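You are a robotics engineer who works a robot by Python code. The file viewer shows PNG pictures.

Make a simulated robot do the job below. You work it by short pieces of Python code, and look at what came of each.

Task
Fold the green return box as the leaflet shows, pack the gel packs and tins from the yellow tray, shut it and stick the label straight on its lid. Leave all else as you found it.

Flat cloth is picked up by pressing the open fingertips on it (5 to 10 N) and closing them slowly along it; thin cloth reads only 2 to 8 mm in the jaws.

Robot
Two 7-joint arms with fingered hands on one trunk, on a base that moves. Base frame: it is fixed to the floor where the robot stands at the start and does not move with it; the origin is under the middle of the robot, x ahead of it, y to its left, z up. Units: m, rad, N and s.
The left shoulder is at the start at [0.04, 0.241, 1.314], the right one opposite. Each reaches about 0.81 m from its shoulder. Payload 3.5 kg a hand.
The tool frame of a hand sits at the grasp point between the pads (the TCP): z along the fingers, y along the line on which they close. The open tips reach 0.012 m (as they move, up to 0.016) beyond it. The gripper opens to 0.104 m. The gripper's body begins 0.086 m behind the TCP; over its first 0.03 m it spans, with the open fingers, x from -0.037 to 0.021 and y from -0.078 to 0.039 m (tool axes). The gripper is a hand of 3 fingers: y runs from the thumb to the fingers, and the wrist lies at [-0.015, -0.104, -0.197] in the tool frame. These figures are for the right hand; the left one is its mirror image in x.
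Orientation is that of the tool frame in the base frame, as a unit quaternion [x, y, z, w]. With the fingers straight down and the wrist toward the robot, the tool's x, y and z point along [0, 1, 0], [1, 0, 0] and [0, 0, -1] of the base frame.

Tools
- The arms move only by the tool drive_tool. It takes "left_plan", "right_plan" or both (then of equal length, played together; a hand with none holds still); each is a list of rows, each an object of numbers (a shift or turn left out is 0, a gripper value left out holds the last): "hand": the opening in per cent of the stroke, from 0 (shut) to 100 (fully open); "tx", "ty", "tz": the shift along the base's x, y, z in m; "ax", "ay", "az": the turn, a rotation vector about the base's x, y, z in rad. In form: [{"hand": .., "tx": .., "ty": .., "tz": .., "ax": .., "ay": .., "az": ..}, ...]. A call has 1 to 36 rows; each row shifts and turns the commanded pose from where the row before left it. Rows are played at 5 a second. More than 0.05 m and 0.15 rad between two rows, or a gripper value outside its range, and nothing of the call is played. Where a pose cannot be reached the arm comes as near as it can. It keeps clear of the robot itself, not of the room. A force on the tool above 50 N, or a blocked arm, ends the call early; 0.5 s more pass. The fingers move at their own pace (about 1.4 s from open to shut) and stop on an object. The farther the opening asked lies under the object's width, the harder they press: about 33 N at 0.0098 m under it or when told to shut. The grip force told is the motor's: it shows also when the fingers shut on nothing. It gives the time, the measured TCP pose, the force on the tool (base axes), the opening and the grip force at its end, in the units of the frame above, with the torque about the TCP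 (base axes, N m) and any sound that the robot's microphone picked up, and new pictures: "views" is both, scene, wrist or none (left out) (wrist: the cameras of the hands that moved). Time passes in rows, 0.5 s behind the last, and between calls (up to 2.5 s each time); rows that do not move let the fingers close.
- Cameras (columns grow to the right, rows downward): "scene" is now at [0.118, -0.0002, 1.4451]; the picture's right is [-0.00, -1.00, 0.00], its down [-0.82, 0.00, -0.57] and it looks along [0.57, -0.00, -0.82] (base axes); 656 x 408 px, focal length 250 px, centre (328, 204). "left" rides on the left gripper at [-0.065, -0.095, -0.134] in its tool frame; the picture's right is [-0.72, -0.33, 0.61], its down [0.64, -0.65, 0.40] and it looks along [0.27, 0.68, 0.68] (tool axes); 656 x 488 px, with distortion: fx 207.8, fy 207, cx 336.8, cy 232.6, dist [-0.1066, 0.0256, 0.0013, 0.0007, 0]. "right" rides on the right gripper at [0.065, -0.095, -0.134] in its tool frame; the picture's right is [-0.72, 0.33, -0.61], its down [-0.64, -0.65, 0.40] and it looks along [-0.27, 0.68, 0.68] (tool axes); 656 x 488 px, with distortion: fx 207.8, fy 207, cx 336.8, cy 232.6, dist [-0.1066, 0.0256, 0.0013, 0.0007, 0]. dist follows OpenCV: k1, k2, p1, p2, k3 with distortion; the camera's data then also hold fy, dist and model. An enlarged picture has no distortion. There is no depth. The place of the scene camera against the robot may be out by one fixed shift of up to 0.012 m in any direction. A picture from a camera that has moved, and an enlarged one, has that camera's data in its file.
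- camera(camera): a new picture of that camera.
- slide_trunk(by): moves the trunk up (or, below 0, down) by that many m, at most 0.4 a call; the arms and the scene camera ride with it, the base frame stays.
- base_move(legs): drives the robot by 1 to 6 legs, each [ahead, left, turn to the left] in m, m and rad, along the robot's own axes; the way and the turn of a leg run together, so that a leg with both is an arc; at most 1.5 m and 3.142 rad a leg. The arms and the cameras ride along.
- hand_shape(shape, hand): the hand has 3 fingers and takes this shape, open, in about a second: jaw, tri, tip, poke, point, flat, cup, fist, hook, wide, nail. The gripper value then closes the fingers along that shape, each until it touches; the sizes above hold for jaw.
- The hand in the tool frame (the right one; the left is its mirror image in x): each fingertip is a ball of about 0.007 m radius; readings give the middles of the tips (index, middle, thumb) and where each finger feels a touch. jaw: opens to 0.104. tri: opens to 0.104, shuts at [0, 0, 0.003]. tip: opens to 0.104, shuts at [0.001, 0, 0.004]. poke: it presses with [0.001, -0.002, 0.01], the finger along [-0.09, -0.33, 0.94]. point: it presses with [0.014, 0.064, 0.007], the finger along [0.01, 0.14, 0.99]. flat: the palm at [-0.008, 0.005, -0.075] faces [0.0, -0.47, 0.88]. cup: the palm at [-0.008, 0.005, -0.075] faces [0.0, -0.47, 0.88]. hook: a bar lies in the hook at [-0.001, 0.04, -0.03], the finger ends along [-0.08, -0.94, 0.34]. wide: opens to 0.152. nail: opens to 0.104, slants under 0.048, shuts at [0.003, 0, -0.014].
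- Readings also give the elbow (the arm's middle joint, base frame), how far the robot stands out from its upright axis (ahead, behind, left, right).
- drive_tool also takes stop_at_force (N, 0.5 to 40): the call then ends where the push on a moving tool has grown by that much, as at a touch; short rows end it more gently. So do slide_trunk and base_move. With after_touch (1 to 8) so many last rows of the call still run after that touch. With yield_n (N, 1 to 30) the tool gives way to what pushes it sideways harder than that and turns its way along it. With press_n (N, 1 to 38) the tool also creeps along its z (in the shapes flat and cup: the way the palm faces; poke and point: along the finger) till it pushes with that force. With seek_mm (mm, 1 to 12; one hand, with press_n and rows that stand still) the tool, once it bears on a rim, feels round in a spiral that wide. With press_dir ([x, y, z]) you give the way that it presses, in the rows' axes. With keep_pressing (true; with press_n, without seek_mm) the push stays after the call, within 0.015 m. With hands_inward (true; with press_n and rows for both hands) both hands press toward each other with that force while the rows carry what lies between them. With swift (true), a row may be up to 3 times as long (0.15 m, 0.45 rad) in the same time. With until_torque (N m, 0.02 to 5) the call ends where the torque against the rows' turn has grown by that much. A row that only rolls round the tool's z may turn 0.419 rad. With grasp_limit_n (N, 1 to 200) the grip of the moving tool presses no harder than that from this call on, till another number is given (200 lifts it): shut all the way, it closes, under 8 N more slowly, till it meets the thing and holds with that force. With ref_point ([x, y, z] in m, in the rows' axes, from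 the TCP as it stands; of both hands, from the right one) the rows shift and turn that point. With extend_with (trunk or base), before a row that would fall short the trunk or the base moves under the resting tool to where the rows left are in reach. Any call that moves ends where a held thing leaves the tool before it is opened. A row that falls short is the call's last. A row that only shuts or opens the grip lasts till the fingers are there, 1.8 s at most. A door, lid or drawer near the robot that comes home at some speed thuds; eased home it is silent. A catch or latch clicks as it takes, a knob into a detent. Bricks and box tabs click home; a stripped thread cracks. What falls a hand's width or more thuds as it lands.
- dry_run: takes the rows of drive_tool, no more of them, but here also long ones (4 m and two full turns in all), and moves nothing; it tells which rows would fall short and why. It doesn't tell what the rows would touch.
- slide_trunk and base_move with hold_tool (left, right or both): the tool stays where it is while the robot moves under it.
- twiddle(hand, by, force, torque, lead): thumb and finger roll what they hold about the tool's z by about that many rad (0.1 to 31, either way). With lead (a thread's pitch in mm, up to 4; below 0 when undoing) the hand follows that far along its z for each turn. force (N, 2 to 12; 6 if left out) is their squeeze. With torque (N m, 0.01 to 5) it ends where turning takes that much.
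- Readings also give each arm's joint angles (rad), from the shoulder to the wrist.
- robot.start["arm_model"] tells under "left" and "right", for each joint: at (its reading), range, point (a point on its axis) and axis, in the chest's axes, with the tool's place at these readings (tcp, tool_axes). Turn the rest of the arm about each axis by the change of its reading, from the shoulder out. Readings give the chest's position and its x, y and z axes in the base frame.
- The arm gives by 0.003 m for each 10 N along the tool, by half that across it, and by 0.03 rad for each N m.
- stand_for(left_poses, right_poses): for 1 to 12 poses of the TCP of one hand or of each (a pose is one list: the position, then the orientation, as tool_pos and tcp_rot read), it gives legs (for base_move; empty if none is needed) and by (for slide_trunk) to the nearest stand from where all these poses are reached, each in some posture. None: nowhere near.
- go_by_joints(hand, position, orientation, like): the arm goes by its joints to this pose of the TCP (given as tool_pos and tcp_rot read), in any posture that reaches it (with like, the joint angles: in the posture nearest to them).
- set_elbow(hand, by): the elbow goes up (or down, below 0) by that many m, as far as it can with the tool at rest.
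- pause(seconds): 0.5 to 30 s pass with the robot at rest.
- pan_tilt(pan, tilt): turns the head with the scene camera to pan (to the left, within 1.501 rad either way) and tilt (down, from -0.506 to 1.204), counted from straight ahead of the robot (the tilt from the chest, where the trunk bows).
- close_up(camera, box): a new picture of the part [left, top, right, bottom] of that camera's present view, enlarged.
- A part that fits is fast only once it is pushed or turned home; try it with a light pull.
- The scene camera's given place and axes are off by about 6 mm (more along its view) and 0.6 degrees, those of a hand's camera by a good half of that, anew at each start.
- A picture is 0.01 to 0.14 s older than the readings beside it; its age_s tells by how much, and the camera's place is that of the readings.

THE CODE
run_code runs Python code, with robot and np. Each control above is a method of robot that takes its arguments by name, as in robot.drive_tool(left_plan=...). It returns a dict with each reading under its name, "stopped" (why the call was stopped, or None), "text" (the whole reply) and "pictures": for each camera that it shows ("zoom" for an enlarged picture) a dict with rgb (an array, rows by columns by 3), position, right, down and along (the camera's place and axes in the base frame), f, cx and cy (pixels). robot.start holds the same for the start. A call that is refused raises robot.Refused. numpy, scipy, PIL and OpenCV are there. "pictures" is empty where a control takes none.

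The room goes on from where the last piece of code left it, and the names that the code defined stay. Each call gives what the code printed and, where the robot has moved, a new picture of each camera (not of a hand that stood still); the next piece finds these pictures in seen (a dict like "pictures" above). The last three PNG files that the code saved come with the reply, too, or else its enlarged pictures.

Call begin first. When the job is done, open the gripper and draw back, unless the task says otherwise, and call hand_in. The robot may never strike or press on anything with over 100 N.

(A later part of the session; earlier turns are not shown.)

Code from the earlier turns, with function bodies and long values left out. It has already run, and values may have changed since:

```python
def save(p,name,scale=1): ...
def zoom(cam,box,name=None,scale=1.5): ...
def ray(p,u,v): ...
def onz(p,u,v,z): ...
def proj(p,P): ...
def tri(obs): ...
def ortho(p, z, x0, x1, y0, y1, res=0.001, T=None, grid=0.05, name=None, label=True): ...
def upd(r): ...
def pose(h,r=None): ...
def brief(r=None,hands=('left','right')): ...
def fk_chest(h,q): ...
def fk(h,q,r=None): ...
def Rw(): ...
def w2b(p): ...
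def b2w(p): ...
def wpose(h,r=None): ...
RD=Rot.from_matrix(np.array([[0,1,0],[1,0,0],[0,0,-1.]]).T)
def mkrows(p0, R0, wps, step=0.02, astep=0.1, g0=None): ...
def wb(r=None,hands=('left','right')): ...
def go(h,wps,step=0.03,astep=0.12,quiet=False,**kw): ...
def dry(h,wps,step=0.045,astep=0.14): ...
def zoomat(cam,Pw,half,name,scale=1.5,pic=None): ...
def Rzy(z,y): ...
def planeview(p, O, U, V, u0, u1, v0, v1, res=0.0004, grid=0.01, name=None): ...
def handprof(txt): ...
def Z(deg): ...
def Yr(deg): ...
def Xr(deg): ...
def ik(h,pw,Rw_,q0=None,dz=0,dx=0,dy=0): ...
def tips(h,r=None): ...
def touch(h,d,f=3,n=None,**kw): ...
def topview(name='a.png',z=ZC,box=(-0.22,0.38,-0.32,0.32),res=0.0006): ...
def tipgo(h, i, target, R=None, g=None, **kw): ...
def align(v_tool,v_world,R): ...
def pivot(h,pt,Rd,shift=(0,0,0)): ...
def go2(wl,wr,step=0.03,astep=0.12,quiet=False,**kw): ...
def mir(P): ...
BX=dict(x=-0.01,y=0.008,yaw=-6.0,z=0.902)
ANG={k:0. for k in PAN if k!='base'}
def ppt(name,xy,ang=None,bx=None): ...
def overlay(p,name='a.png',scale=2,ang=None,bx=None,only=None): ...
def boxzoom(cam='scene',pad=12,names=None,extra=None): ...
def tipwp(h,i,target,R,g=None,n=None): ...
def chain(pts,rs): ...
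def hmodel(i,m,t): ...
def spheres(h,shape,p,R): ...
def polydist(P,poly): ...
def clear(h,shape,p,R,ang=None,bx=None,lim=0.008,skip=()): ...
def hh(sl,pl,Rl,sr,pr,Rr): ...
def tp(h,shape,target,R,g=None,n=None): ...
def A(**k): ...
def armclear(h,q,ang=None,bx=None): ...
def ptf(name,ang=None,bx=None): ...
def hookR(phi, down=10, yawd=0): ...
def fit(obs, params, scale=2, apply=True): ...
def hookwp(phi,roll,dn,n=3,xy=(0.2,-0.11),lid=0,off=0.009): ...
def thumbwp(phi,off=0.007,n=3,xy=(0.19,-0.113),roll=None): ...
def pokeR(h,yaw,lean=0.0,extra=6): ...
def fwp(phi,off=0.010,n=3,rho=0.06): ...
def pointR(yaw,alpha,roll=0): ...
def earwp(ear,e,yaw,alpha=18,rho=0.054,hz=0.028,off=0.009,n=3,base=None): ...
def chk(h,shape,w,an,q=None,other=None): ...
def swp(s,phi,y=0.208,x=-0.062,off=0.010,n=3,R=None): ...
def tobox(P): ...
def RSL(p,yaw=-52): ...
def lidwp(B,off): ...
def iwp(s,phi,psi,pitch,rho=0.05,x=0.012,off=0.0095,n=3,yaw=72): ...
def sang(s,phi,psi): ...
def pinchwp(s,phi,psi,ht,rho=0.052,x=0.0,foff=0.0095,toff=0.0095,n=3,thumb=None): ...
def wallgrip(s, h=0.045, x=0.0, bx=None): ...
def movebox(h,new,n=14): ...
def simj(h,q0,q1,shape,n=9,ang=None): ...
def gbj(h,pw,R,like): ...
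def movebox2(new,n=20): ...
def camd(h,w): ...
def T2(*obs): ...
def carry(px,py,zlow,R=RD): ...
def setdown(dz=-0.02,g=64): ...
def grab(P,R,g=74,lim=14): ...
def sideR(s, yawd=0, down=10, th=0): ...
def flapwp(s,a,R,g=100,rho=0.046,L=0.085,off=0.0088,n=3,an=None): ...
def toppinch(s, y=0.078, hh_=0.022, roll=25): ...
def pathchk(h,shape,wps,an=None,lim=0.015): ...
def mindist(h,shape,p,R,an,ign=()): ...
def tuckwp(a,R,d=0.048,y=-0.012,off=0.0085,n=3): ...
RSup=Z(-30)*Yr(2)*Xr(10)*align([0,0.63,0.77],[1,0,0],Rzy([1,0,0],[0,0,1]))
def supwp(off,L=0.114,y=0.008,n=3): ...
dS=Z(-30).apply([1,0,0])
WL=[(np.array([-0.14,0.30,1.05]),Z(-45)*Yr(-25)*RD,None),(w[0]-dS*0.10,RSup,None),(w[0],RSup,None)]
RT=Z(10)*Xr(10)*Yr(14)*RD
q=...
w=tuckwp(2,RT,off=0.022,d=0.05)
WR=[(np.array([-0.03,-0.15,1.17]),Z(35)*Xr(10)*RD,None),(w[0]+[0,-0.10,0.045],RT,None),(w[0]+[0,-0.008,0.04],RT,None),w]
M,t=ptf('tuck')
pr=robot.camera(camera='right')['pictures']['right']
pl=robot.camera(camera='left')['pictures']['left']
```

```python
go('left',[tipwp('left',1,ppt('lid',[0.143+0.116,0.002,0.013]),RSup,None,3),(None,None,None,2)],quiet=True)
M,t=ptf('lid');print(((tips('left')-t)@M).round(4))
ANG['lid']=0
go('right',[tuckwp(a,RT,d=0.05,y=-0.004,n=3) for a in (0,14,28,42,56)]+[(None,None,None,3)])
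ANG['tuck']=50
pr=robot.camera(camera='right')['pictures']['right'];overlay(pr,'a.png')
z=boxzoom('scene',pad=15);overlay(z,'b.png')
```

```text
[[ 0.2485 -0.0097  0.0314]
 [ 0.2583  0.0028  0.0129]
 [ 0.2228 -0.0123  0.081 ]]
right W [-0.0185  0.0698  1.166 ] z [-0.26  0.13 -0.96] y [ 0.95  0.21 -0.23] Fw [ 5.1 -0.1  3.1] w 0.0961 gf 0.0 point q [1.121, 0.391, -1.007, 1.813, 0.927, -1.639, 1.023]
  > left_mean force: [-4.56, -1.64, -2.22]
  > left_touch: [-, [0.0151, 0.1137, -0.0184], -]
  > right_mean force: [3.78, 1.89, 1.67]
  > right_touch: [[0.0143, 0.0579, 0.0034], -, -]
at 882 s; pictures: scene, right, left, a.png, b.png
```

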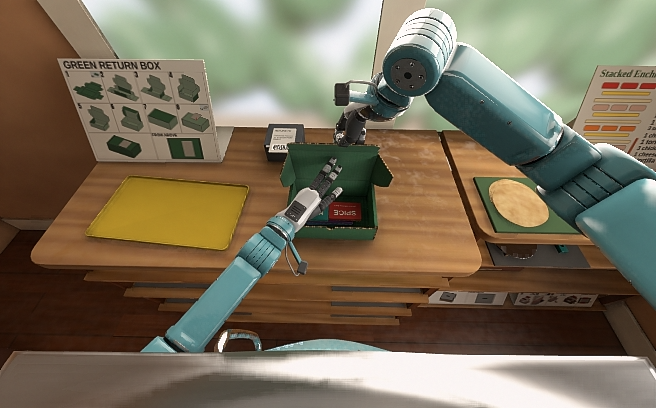

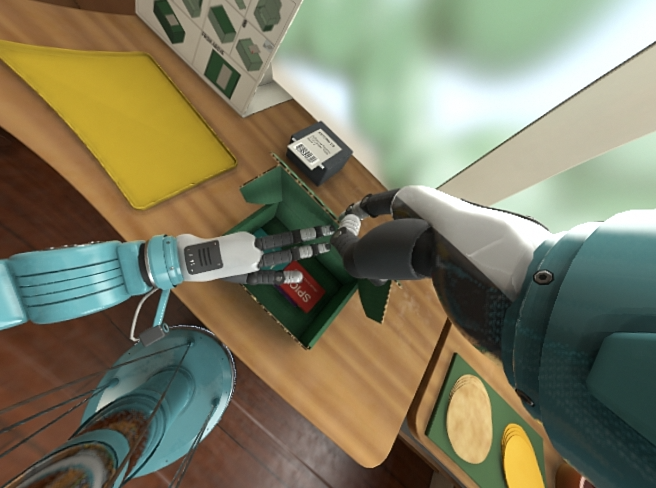

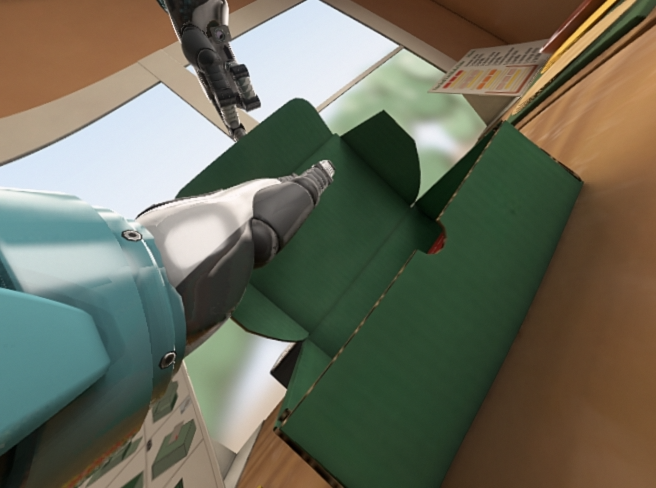

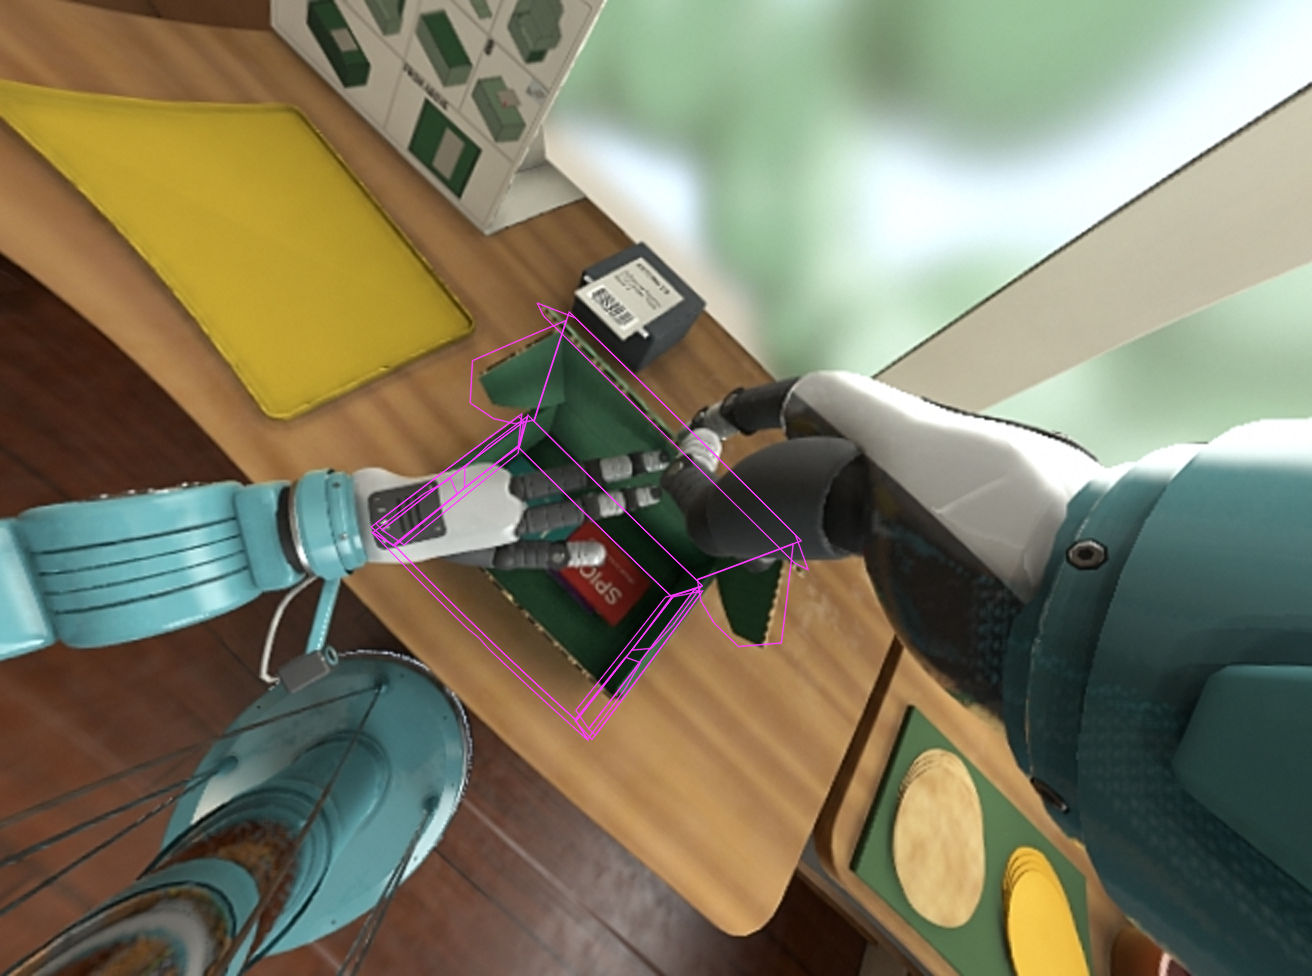

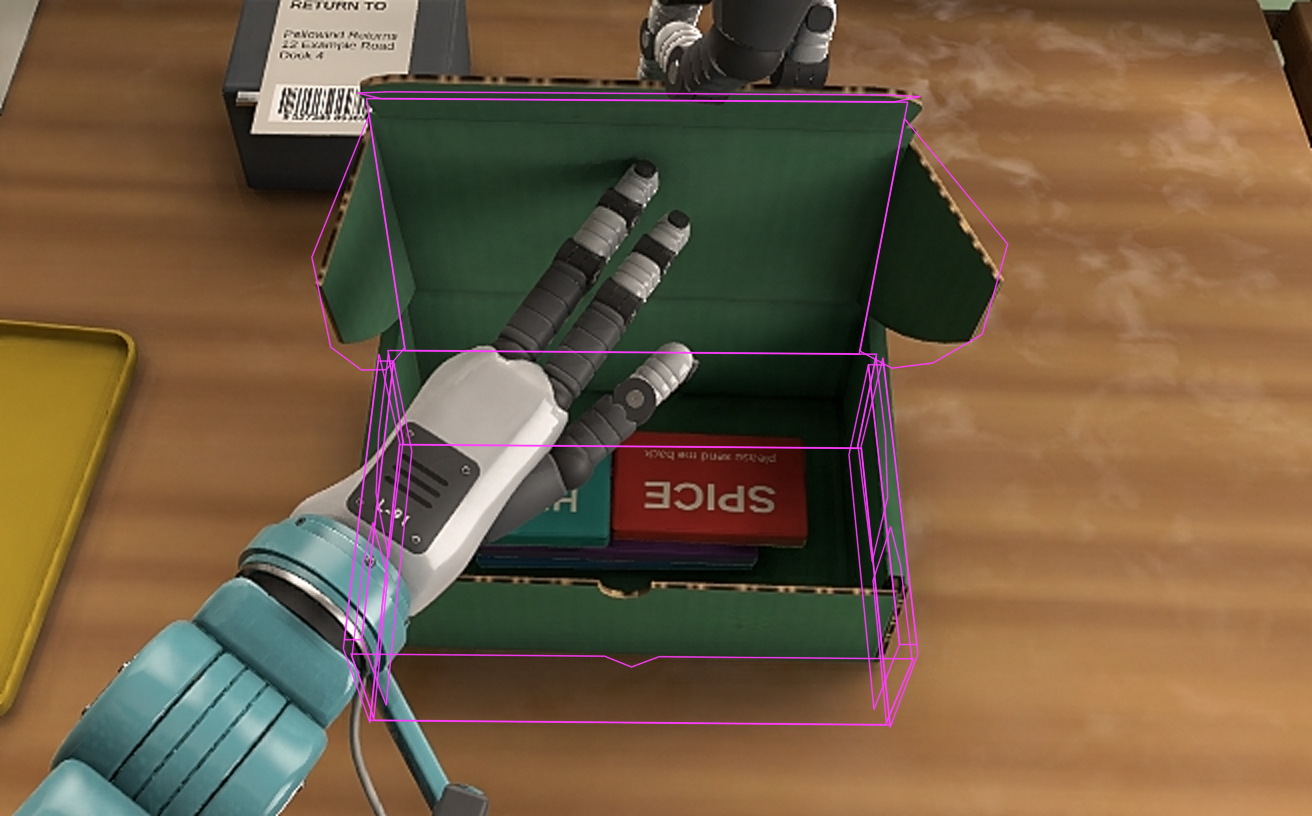

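```python
BX['x']=0.005;ANG.update(lid=15,tuck=25)
fit([(z,'base',(-0.074,-0.115),(880,658)),(z,'F',(-0.1455,-0.113),(903,593)),(z,'F',(-0.135,0),(625,594)),(z,'dR',(0.258,-0.166),(1000,281)),(z,'dR',(0.208,-0.166),(973,338)),(z,'dL',(0.258,0.166),(318,283)),(z,'dL',(0.208,0.166),(343,342)),(z,'lid',(0.287,0.105),(370,120)),(z,'lid',(0.287,-0.105),(911,133)),(z,'tuck',(0.351,-0.087),(895,91)),(z,'tuck',(0.351,0.087),(388,78)),(z,'lid',(0.143,0.105),(412,292)),(z,'lid',(0.143,-0.105),(862,303))],['x','y','yaw','F','B','lid','dL','dR','tuck'])
overlay(z,'b.png');overlay(pr,'a.png');overlay(seen['left'],'c.png')
M,t=ptf('lid');print(((tips('left')-t)@M).round(4))
M,t=ptf('tuck');print(((tips('right')-t)@M).round(4))
```

```text
{'x': 0.0143, 'y': 0.0992, 'yaw': -1.4663, 'F': 85.5862, 'B': 87.6546, 'lid': 14.9328, 'dL': 72.2617, 'dR': 52.5127, 'tuck': 21.6268} res px [-1.  0. -2. -0.  2.  1.  1.  1. -0. -0.  1.  3. -2. -1. -1. -2.  2. -1. -0. -0. -0.  0.  4. -0. -4.  1.]
[[ 0.2591 -0.0103  0.0288]
 [ 0.2618  0.0016  0.0084]
 [ 0.251  -0.0138  0.084 ]]
[[ 0.3341 -0.002  -0.006 ]
 [ 0.4144 -0.0491 -0.0055]
 [ 0.3754 -0.009  -0.0064]]
at 882 s; pictures: b.png, a.png, c.png
```

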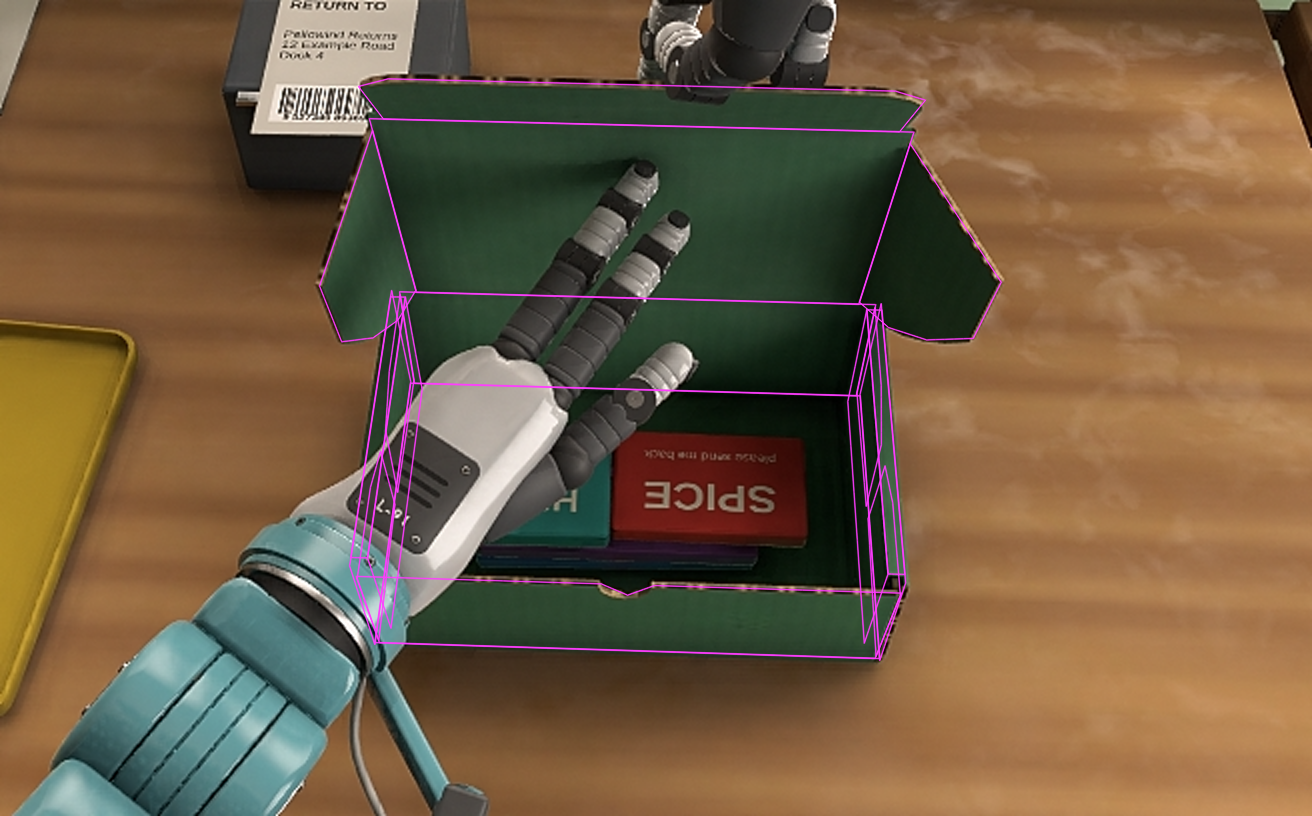

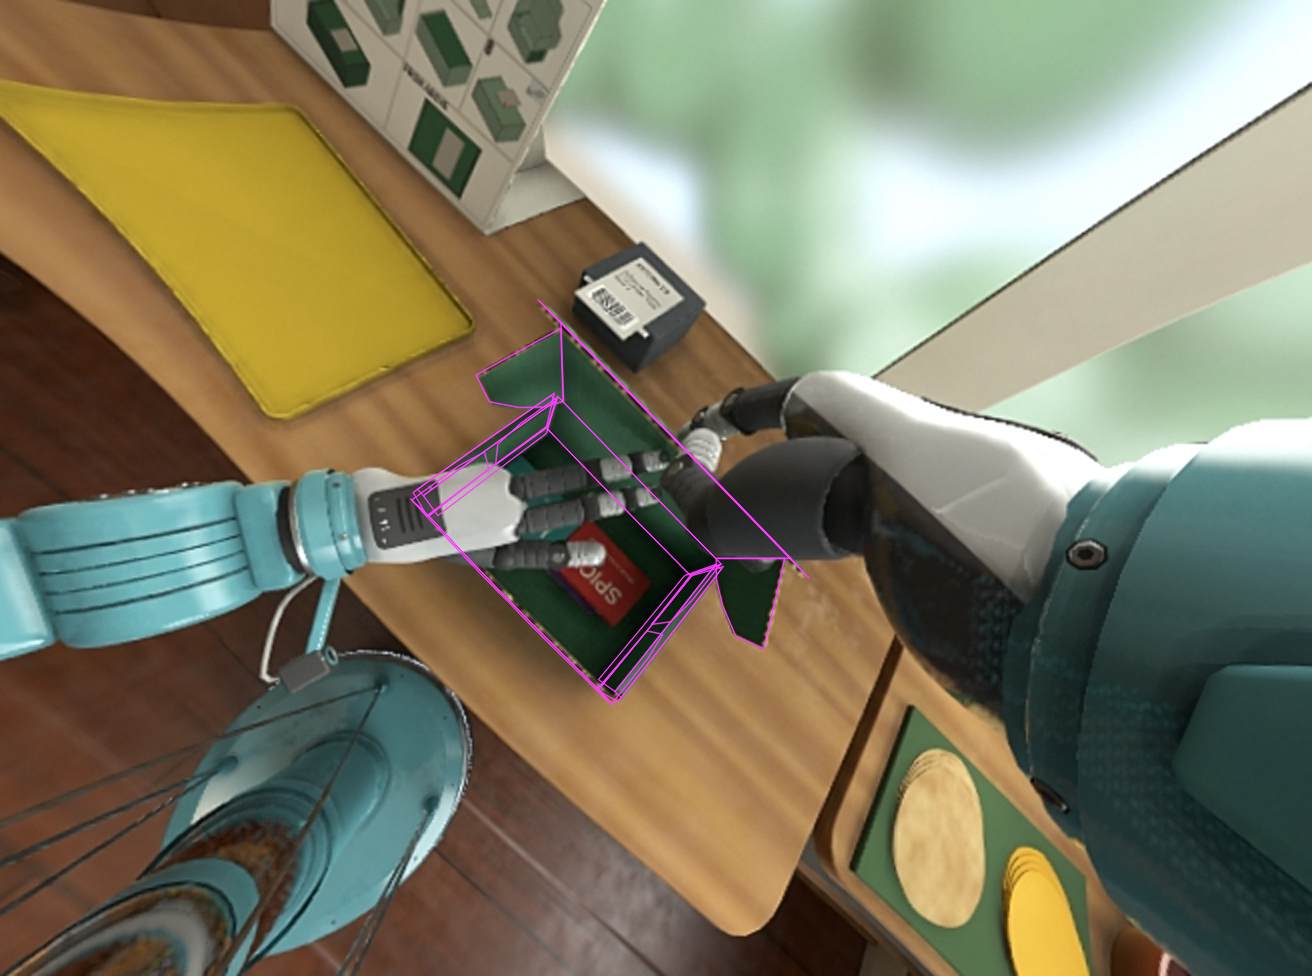

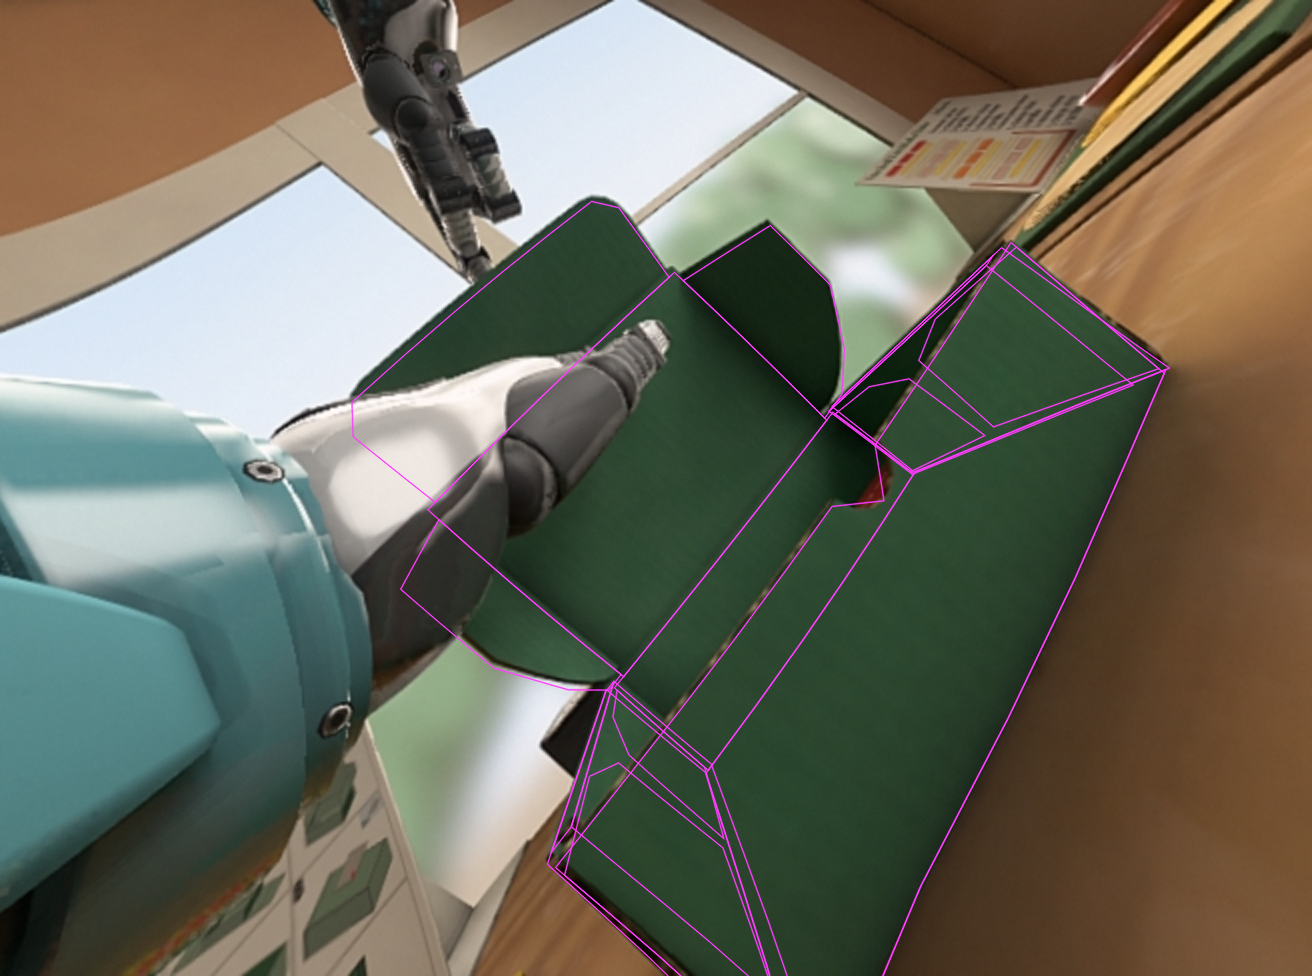

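```python
go('right',[tuckwp(a,RT,d=0.05,y=-0.002,n=3,off=0.006) for a in (32,42,52,62)]+[(None,None,None,3)])
ANG['tuck']=58
pr=robot.camera(camera='right')['pictures']['right'];overlay(pr,'a.png')
z=boxzoom('scene',pad=15);overlay(z,'b.png')
pl=robot.camera(camera='left')['pictures']['left'];overlay(pl,'c.png')
```

```text
right W [-0.0452  0.0717  1.145 ] z [-0.27  0.12 -0.96] y [ 0.95  0.21 -0.24] Fw [ 2.3 -0.1  4.5] w 0.0961 gf 0.0 point q [1.058, 0.415, -1.038, 1.911, 0.883, -1.644, 1.077]
  > left_mean force: [-3.19, -1.49, -3.08]
  > left_touch: [-, [0.0164, 0.1148, -0.0196], -]
  > right_mean force: [3.08, 1.65, 3.85]
  > right_touch: [[0.0117, 0.0641, 0.0055], -, -]
at 885 s; pictures: scene, right, a.png, b.png, c.png
```

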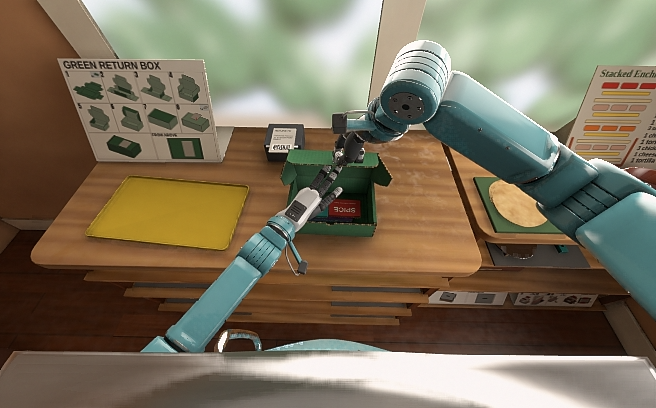

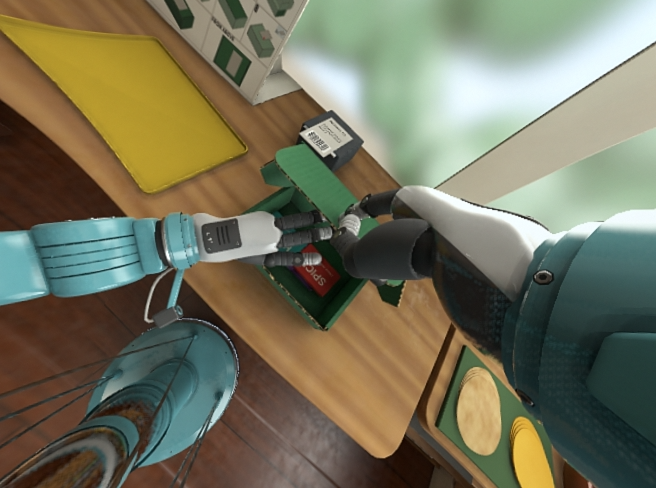

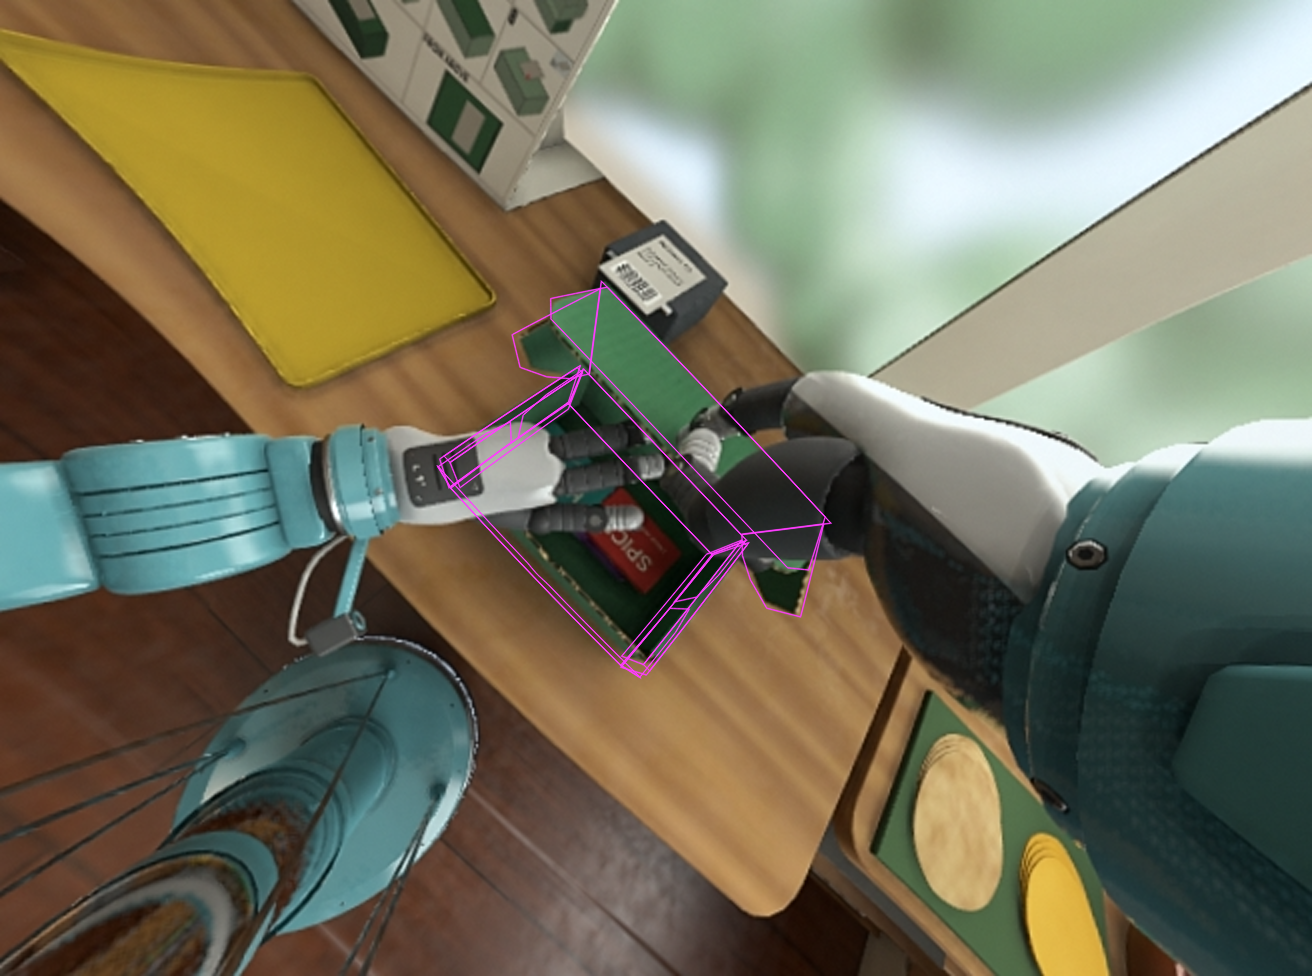

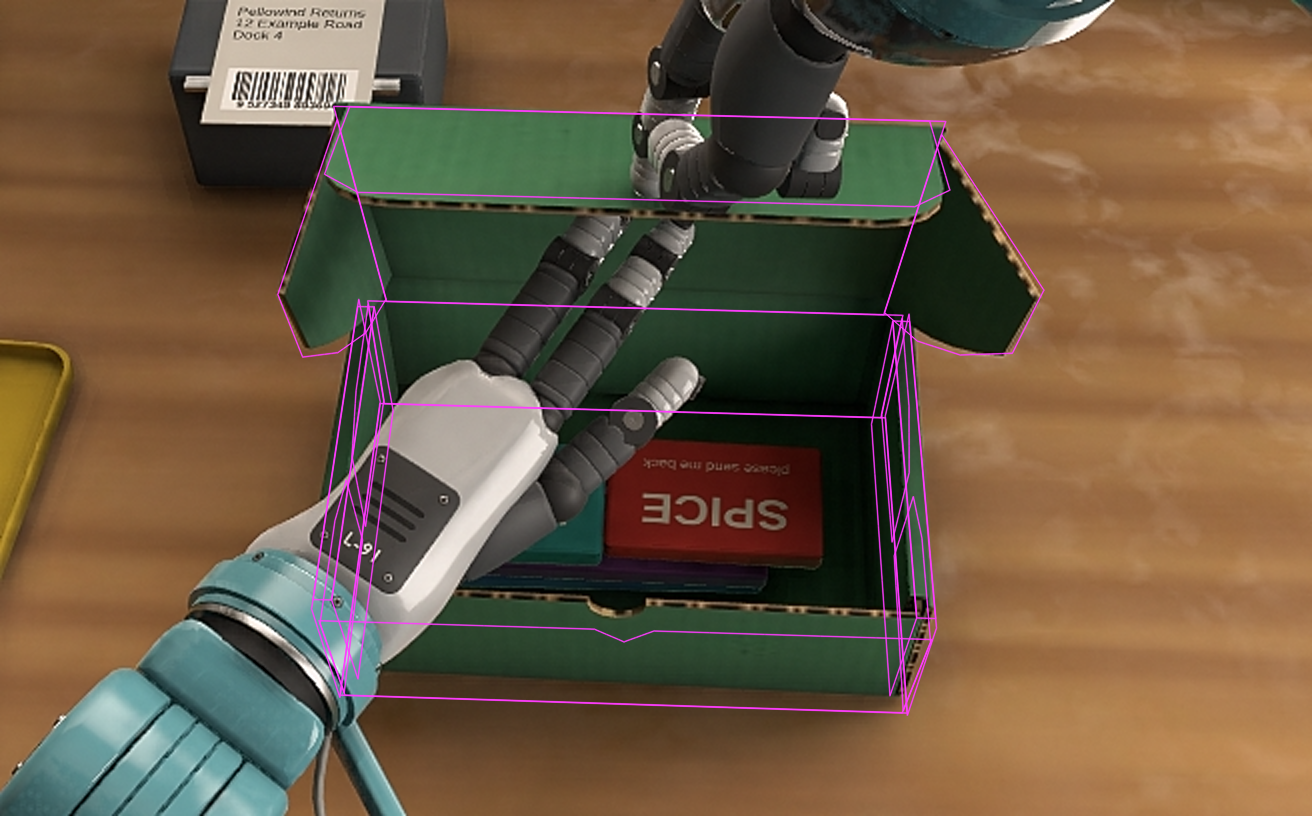

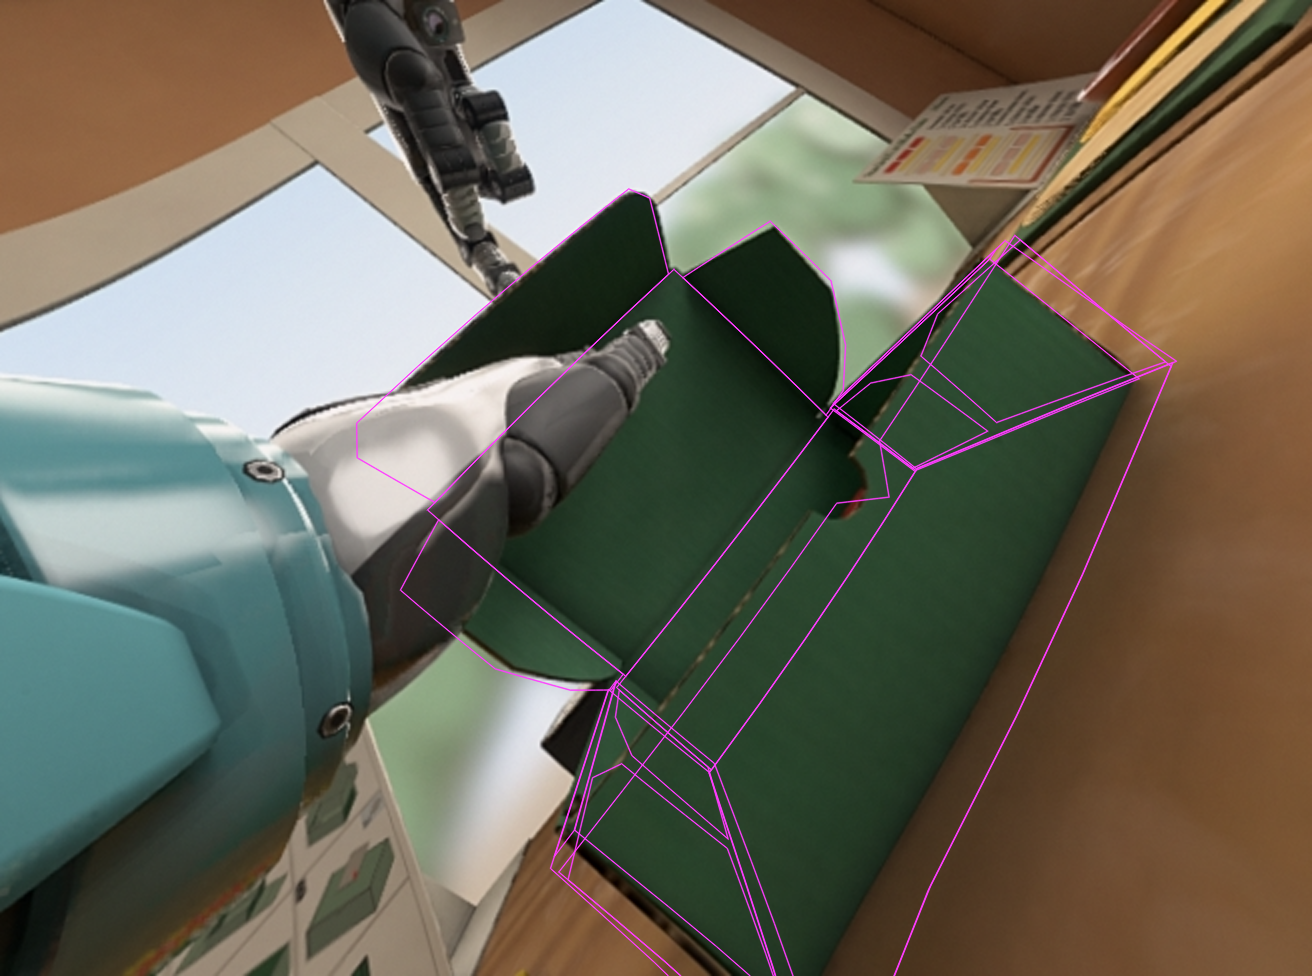

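```python
fit([(z,'base',(-0.074,-0.115),(900,695)),(z,'F',(-0.1455,-0.113),(926,614)),(z,'F',(-0.135,0),(618,612)),(z,'dR',(0.258,-0.166),(1039,292)),(z,'dR',(0.208,-0.166),(1005,354)),(z,'dL',(0.258,0.166),(281,294)),(z,'dL',(0.208,0.166),(307,346)),(z,'lid',(0.287,0.105),(334,106)),(z,'lid',(0.287,-0.105),(944,126)),(z,'tuck',(0.351,-0.087),(905,222)),(z,'tuck',(0.351,0.087),(358,203)),(z,'lid',(0.143,0.105),(390,276)),(z,'lid',(0.143,-0.105),(884,299))],['x','y','yaw','F','B','lid','dL','dR','tuck'])
overlay(z,'b.png')
M,t=ptf('lid');print(((tips('left')-t)@M).round(4))
M,t=ptf('tuck');print(((tips('right')-t)@M).round(4))
pl_,Rl_=wpose('left')
for a in (75,85,92,100):
    w=tuckwp(a,RT,d=0.05,y=-0.002,off=0.006)
    print(a,clear('left','flat',pl_,Rl_,A(tuck=a),lim=0.02),'|',hh('flat',pl_,Rl_,'point',w[0],w[1]),'|',clear('right','point',w[0],w[1],A(tuck=a)))
```

```text
{'x': 0.024, 'y': 0.0997, 'yaw': -2.3618, 'F': 87.7875, 'B': 86.8905, 'lid': 19.5421, 'dL': 72.944, 'dR': 52.5627, 'tuck': 57.739} res px [ 1. -0. -2. -1.  1.  1. -2.  3.  2. -4.  1. -2.  0. -0.  1. -1. -1.  1.  3.  1. -1. -1.  0.  3. -1. -1.]
[[ 0.2629 -0.0111  0.0299]
 [ 0.2668  0.003   0.0093]
 [ 0.2586 -0.0156  0.0855]]
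[[ 0.3436 -0.0031 -0.0081]
 [ 0.4019 -0.049  -0.061 ]
 [ 0.3723 -0.0087 -0.0359]]
75 lid/m2:20 lid/m3:3 tuck/m1:16 tuck/m2:17 tuck/m3:18 | m2-i3:25 | tuck/i3:-3
85 lid/m2:20 lid/m3:3 tuck/i1:17 tuck/i2:18 tuck/i3:20 tuck/m1:8 tuck/m2:9 tuck/m3:13 | i2-i3:18 | tuck/i3:-3
92 lid/m2:20 lid/m3:3 tuck/i1:9 tuck/i2:10 tuck/i3:15 tuck/m1:1 tuck/m2:3 tuck/m3:10 | i2-i3:12 | tuck/i3:-3
100 lid/m2:20 lid/m3:3 tuck/i1:1 tuck/i2:1 tuck/i3:8 tuck/m1:-8 tuck/m2:-5 tuck/m3:6 | i2-i3:5 | tuck/i3:-3
at 885 s; pictures: b.png
```

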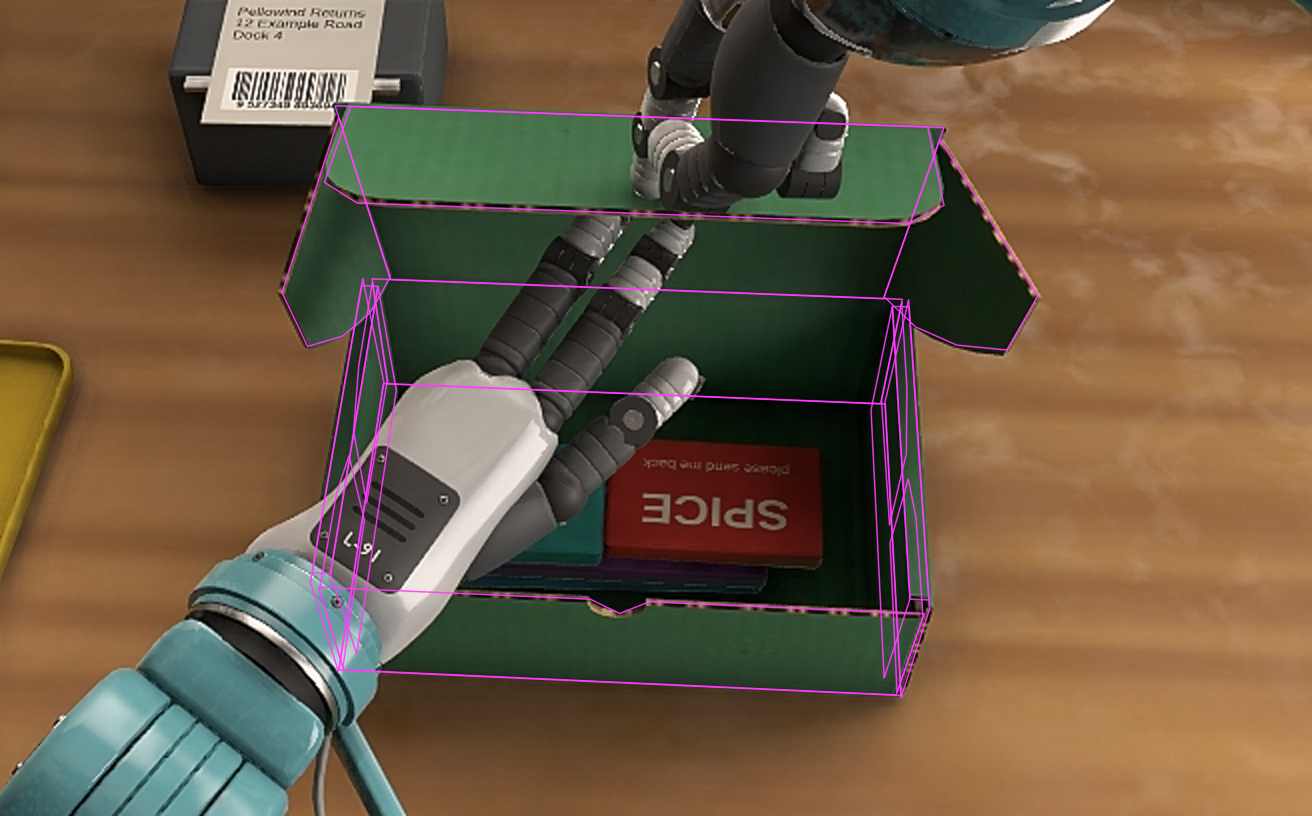

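```python
go('right',[tuckwp(a,RT,d=0.051,y=-0.002,n=3,off=0.007) for a in (69,80)]+[(None,None,None,1)])
M,t=ptf('lid');tl=tips('left')[1]
Rn=Z(-30)*Yr(-3)*Xr(10)*align([0,0.63,0.77],[1,0,0],Rzy([1,0,0],[0,0,1]))
wl=tipwp('left',1,tl+M@np.array([-0.017,0,-0.001]),Rn,None,5)
print(clear('left','flat',wl[0],wl[1],A(tuck=101),lim=0.02))
go('left',[wl,(None,None,None,1)])
go('right',[tuckwp(a,RT,d=0.05,y=-0.002,n=3,off=0.007) for a in (90,100)]+[(None,None,None,3)])
ANG['tuck']=98
z=boxzoom('scene',pad=15);overlay(z,'b.png')
pl=robot.camera(camera='left')['pictures']['left'];overlay(pl,'c.png')
```

```text
right W [-0.0519  0.0713  1.1233] z [-0.27  0.13 -0.95] y [ 0.95  0.21 -0.24] Fw [ 0.6 -0.2  4.8] w 0.0961 gf 0.0 point q [1.012, 0.429, -1.058, 1.922, 0.848, -1.607, 1.08]
  > left_touch: [-, [0.0148, 0.1156, -0.02], -]
  > right_touch: [[0.0111, 0.069, 0.0042], -, -]
lid/m2:19 lid/m3:1 tuck/i1:19 tuck/i2:19 tuck/m1:11 tuck/m2:13
left W [0.0244 0.1296 0.9752] z [ 0.75 -0.31 -0.58] y [ 0.44 -0.41  0.8 ] Fw [-2.4 -0.4  0.1] w 0.0959 gf 0.0 flat q [0.077, 0.082, -0.469, 1.375, -0.293, 0.216, 0.213]
  > left_touch: [-, [0.0145, 0.1146, -0.0202], -]
  > right_touch: [[0.0104, 0.0687, 0.0039], -, -]
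right W [-0.0475  0.0734  1.1051] z [-0.27  0.12 -0.96] y [ 0.95  0.21 -0.24] Fw [-1.9 -0.4  3.1] w 0.0961 gf 0.0 point q [0.988, 0.422, -1.08, 1.883, 0.813, -1.567, 1.059]
  > left_mean force: [-0.34, -0.19, 0.08]
  > right_mean force: [-0.52, -0.9, 3.33]
  > right_touch: [[0.0111, 0.069, 0.0052], -, -]
at 891 s; pictures: scene, right, left, b.png, c.png
```

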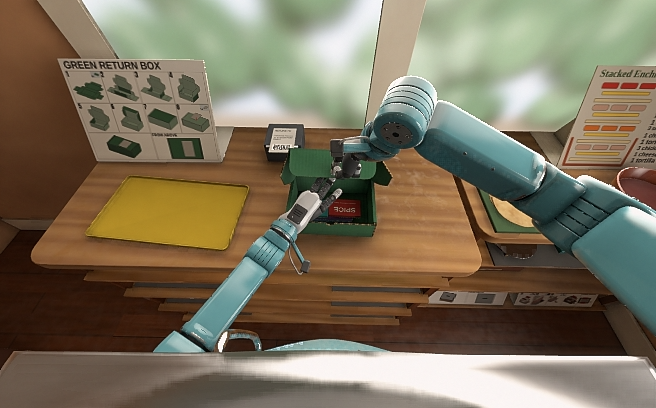

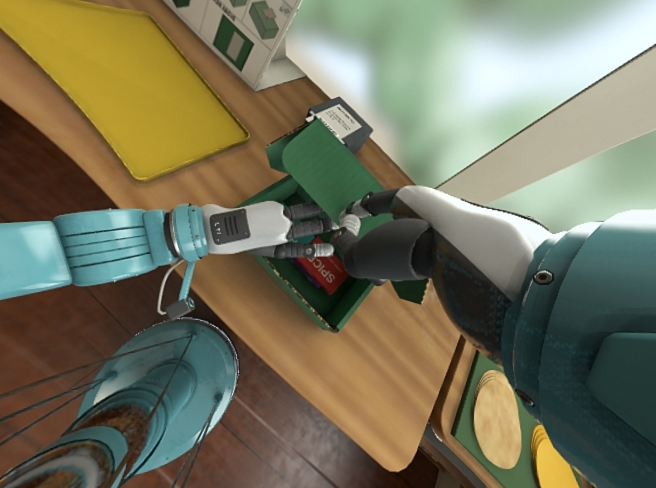

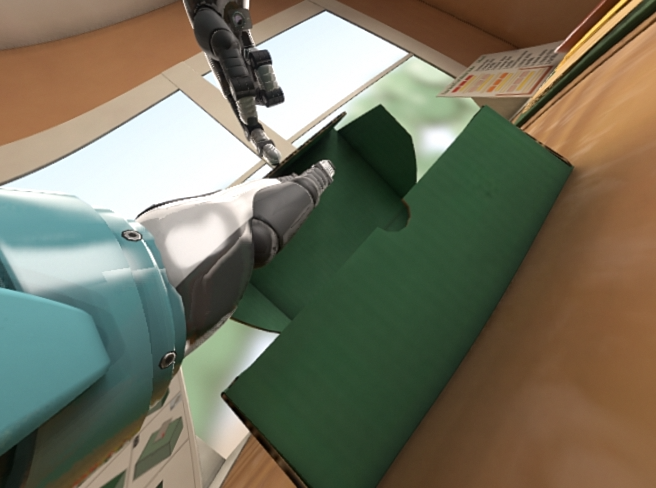

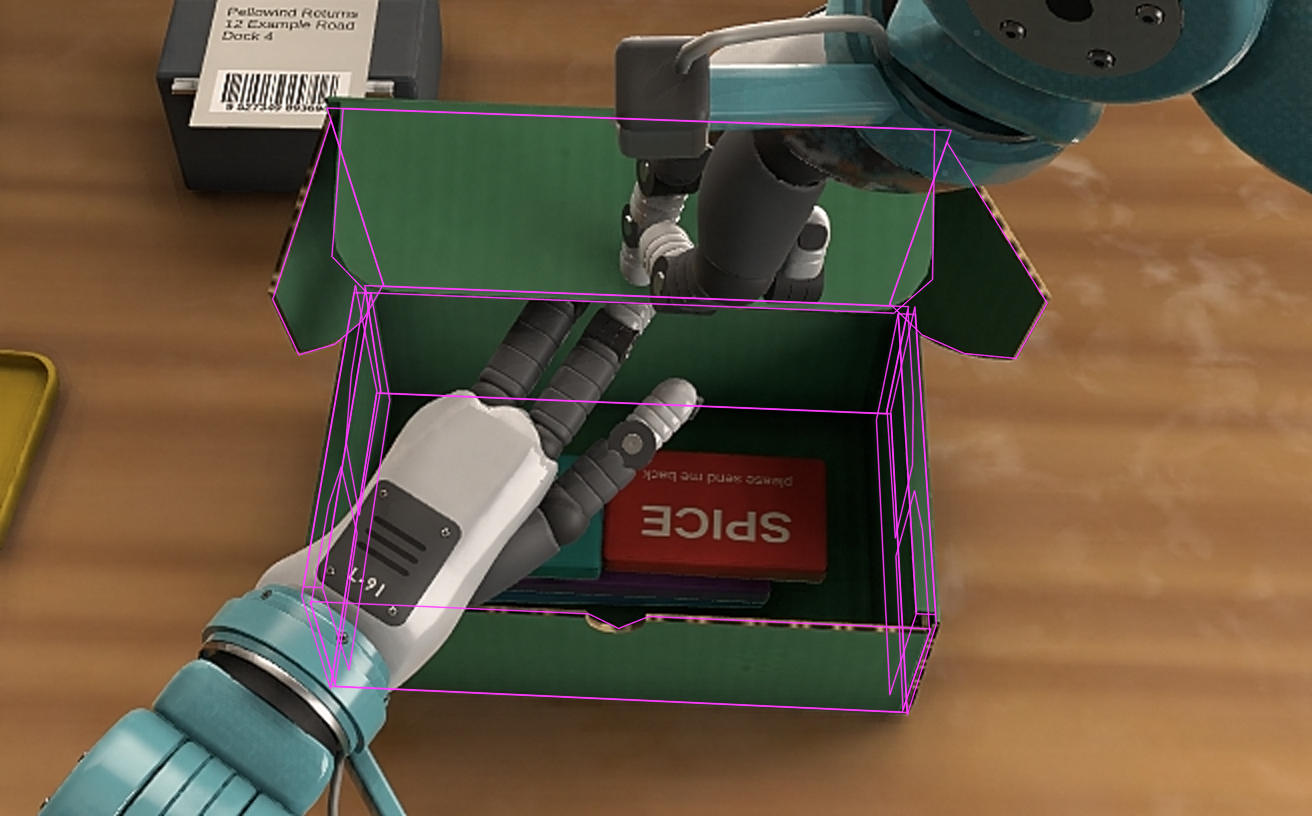

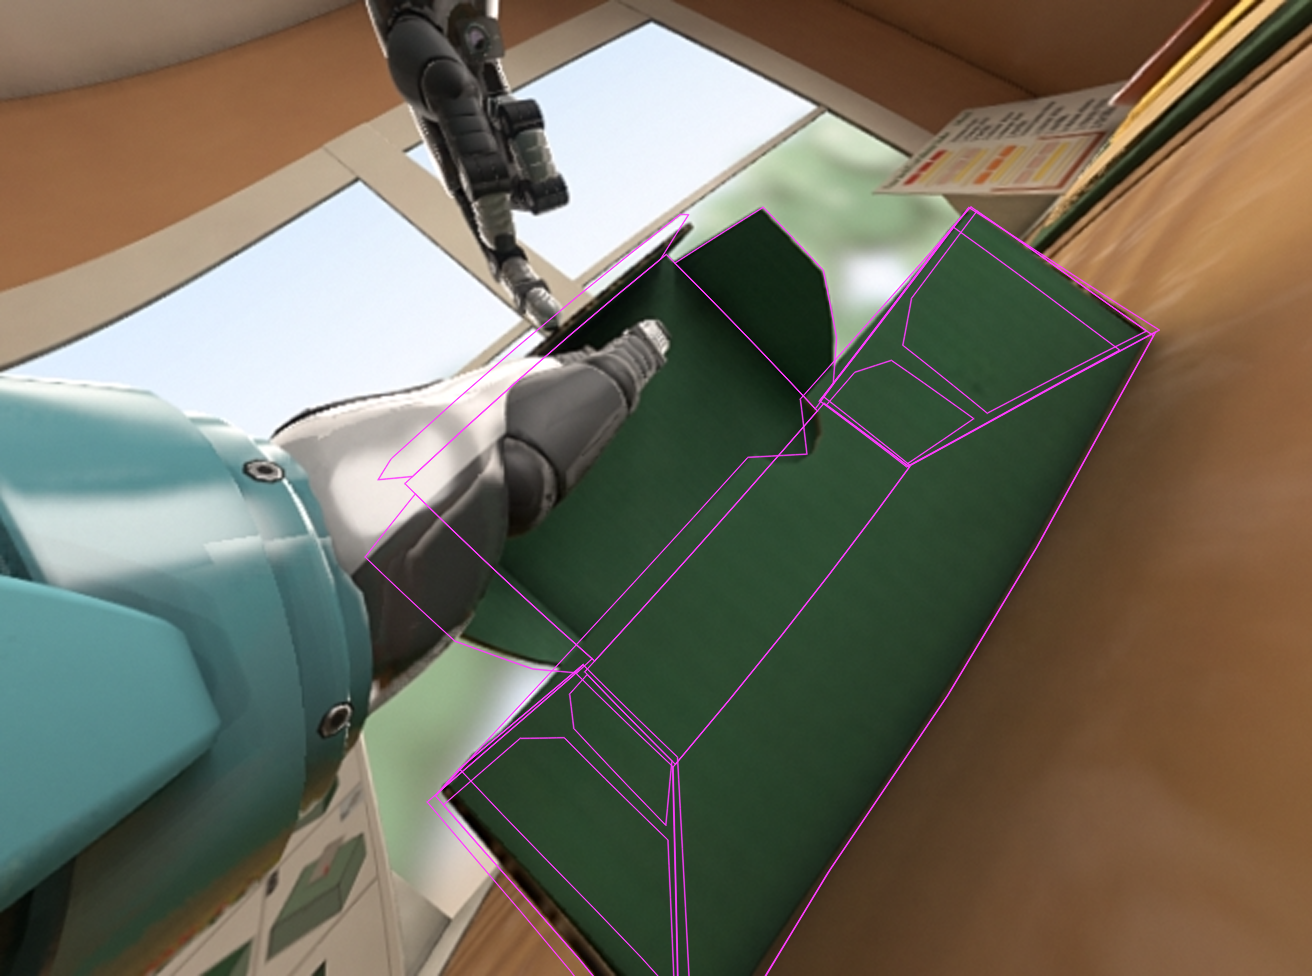

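```python
go('right',[tuckwp(a,RT,d=0.05,y=-0.002,n=2,off=o) for a,o in ((88,0.009),(74,0.012),(60,0.02))],quiet=True)
p,R=wpose('right');go('right',[(p+[0,-0.02,0.04],R,None),(p+[0.0,-0.16,0.04],R,None),(np.array([-0.04,-0.17,1.15]),Z(20)*Xr(35)*RD,None)])
p,R=wpose('left');go('left',[(p-dS*0.05+[0,0,0.004],R,None),(p-dS*0.12+[0,0.02,0.015],R,None),(np.array([-0.14,0.32,1.03]),Z(-35)*Yr(-30)*RD,None),(np.array([-0.08,0.38,1.07]),Z(-30)*Xr(-25)*Yr(-10)*RD,None)],step=0.025)
ANG.update(tuck=72,lid=3)
z=boxzoom('scene',pad=15);overlay(z,'b.png')
pr=robot.camera(camera='right')['pictures']['right'];overlay(pr,'a.png')
pl=robot.camera(camera='left')['pictures']['left'];overlay(pl,'c.png')
```

```text
right W [-0.0391 -0.1704  1.1494] z [-0.19  0.54 -0.82] y [0.94 0.34 0.01] Fw [-0.6  0.5 -0.4] w 0.0961 gf 0.0 point q [0.452, 1.169, -0.429, 1.812, 1.765, -0.983, 0.119]
left W [-0.0811  0.3777  1.0694] z [-0.06 -0.44 -0.89] y [ 0.89 -0.43  0.15] Fw [ 0.5  0.6 -0.5] w 0.0959 gf 0.0 flat q [0.717, 1.381, -1.157, 1.932, 1.936, -0.417, -0.286]
at 900 s; pictures: scene, right, left, b.png, a.png, c.png
```

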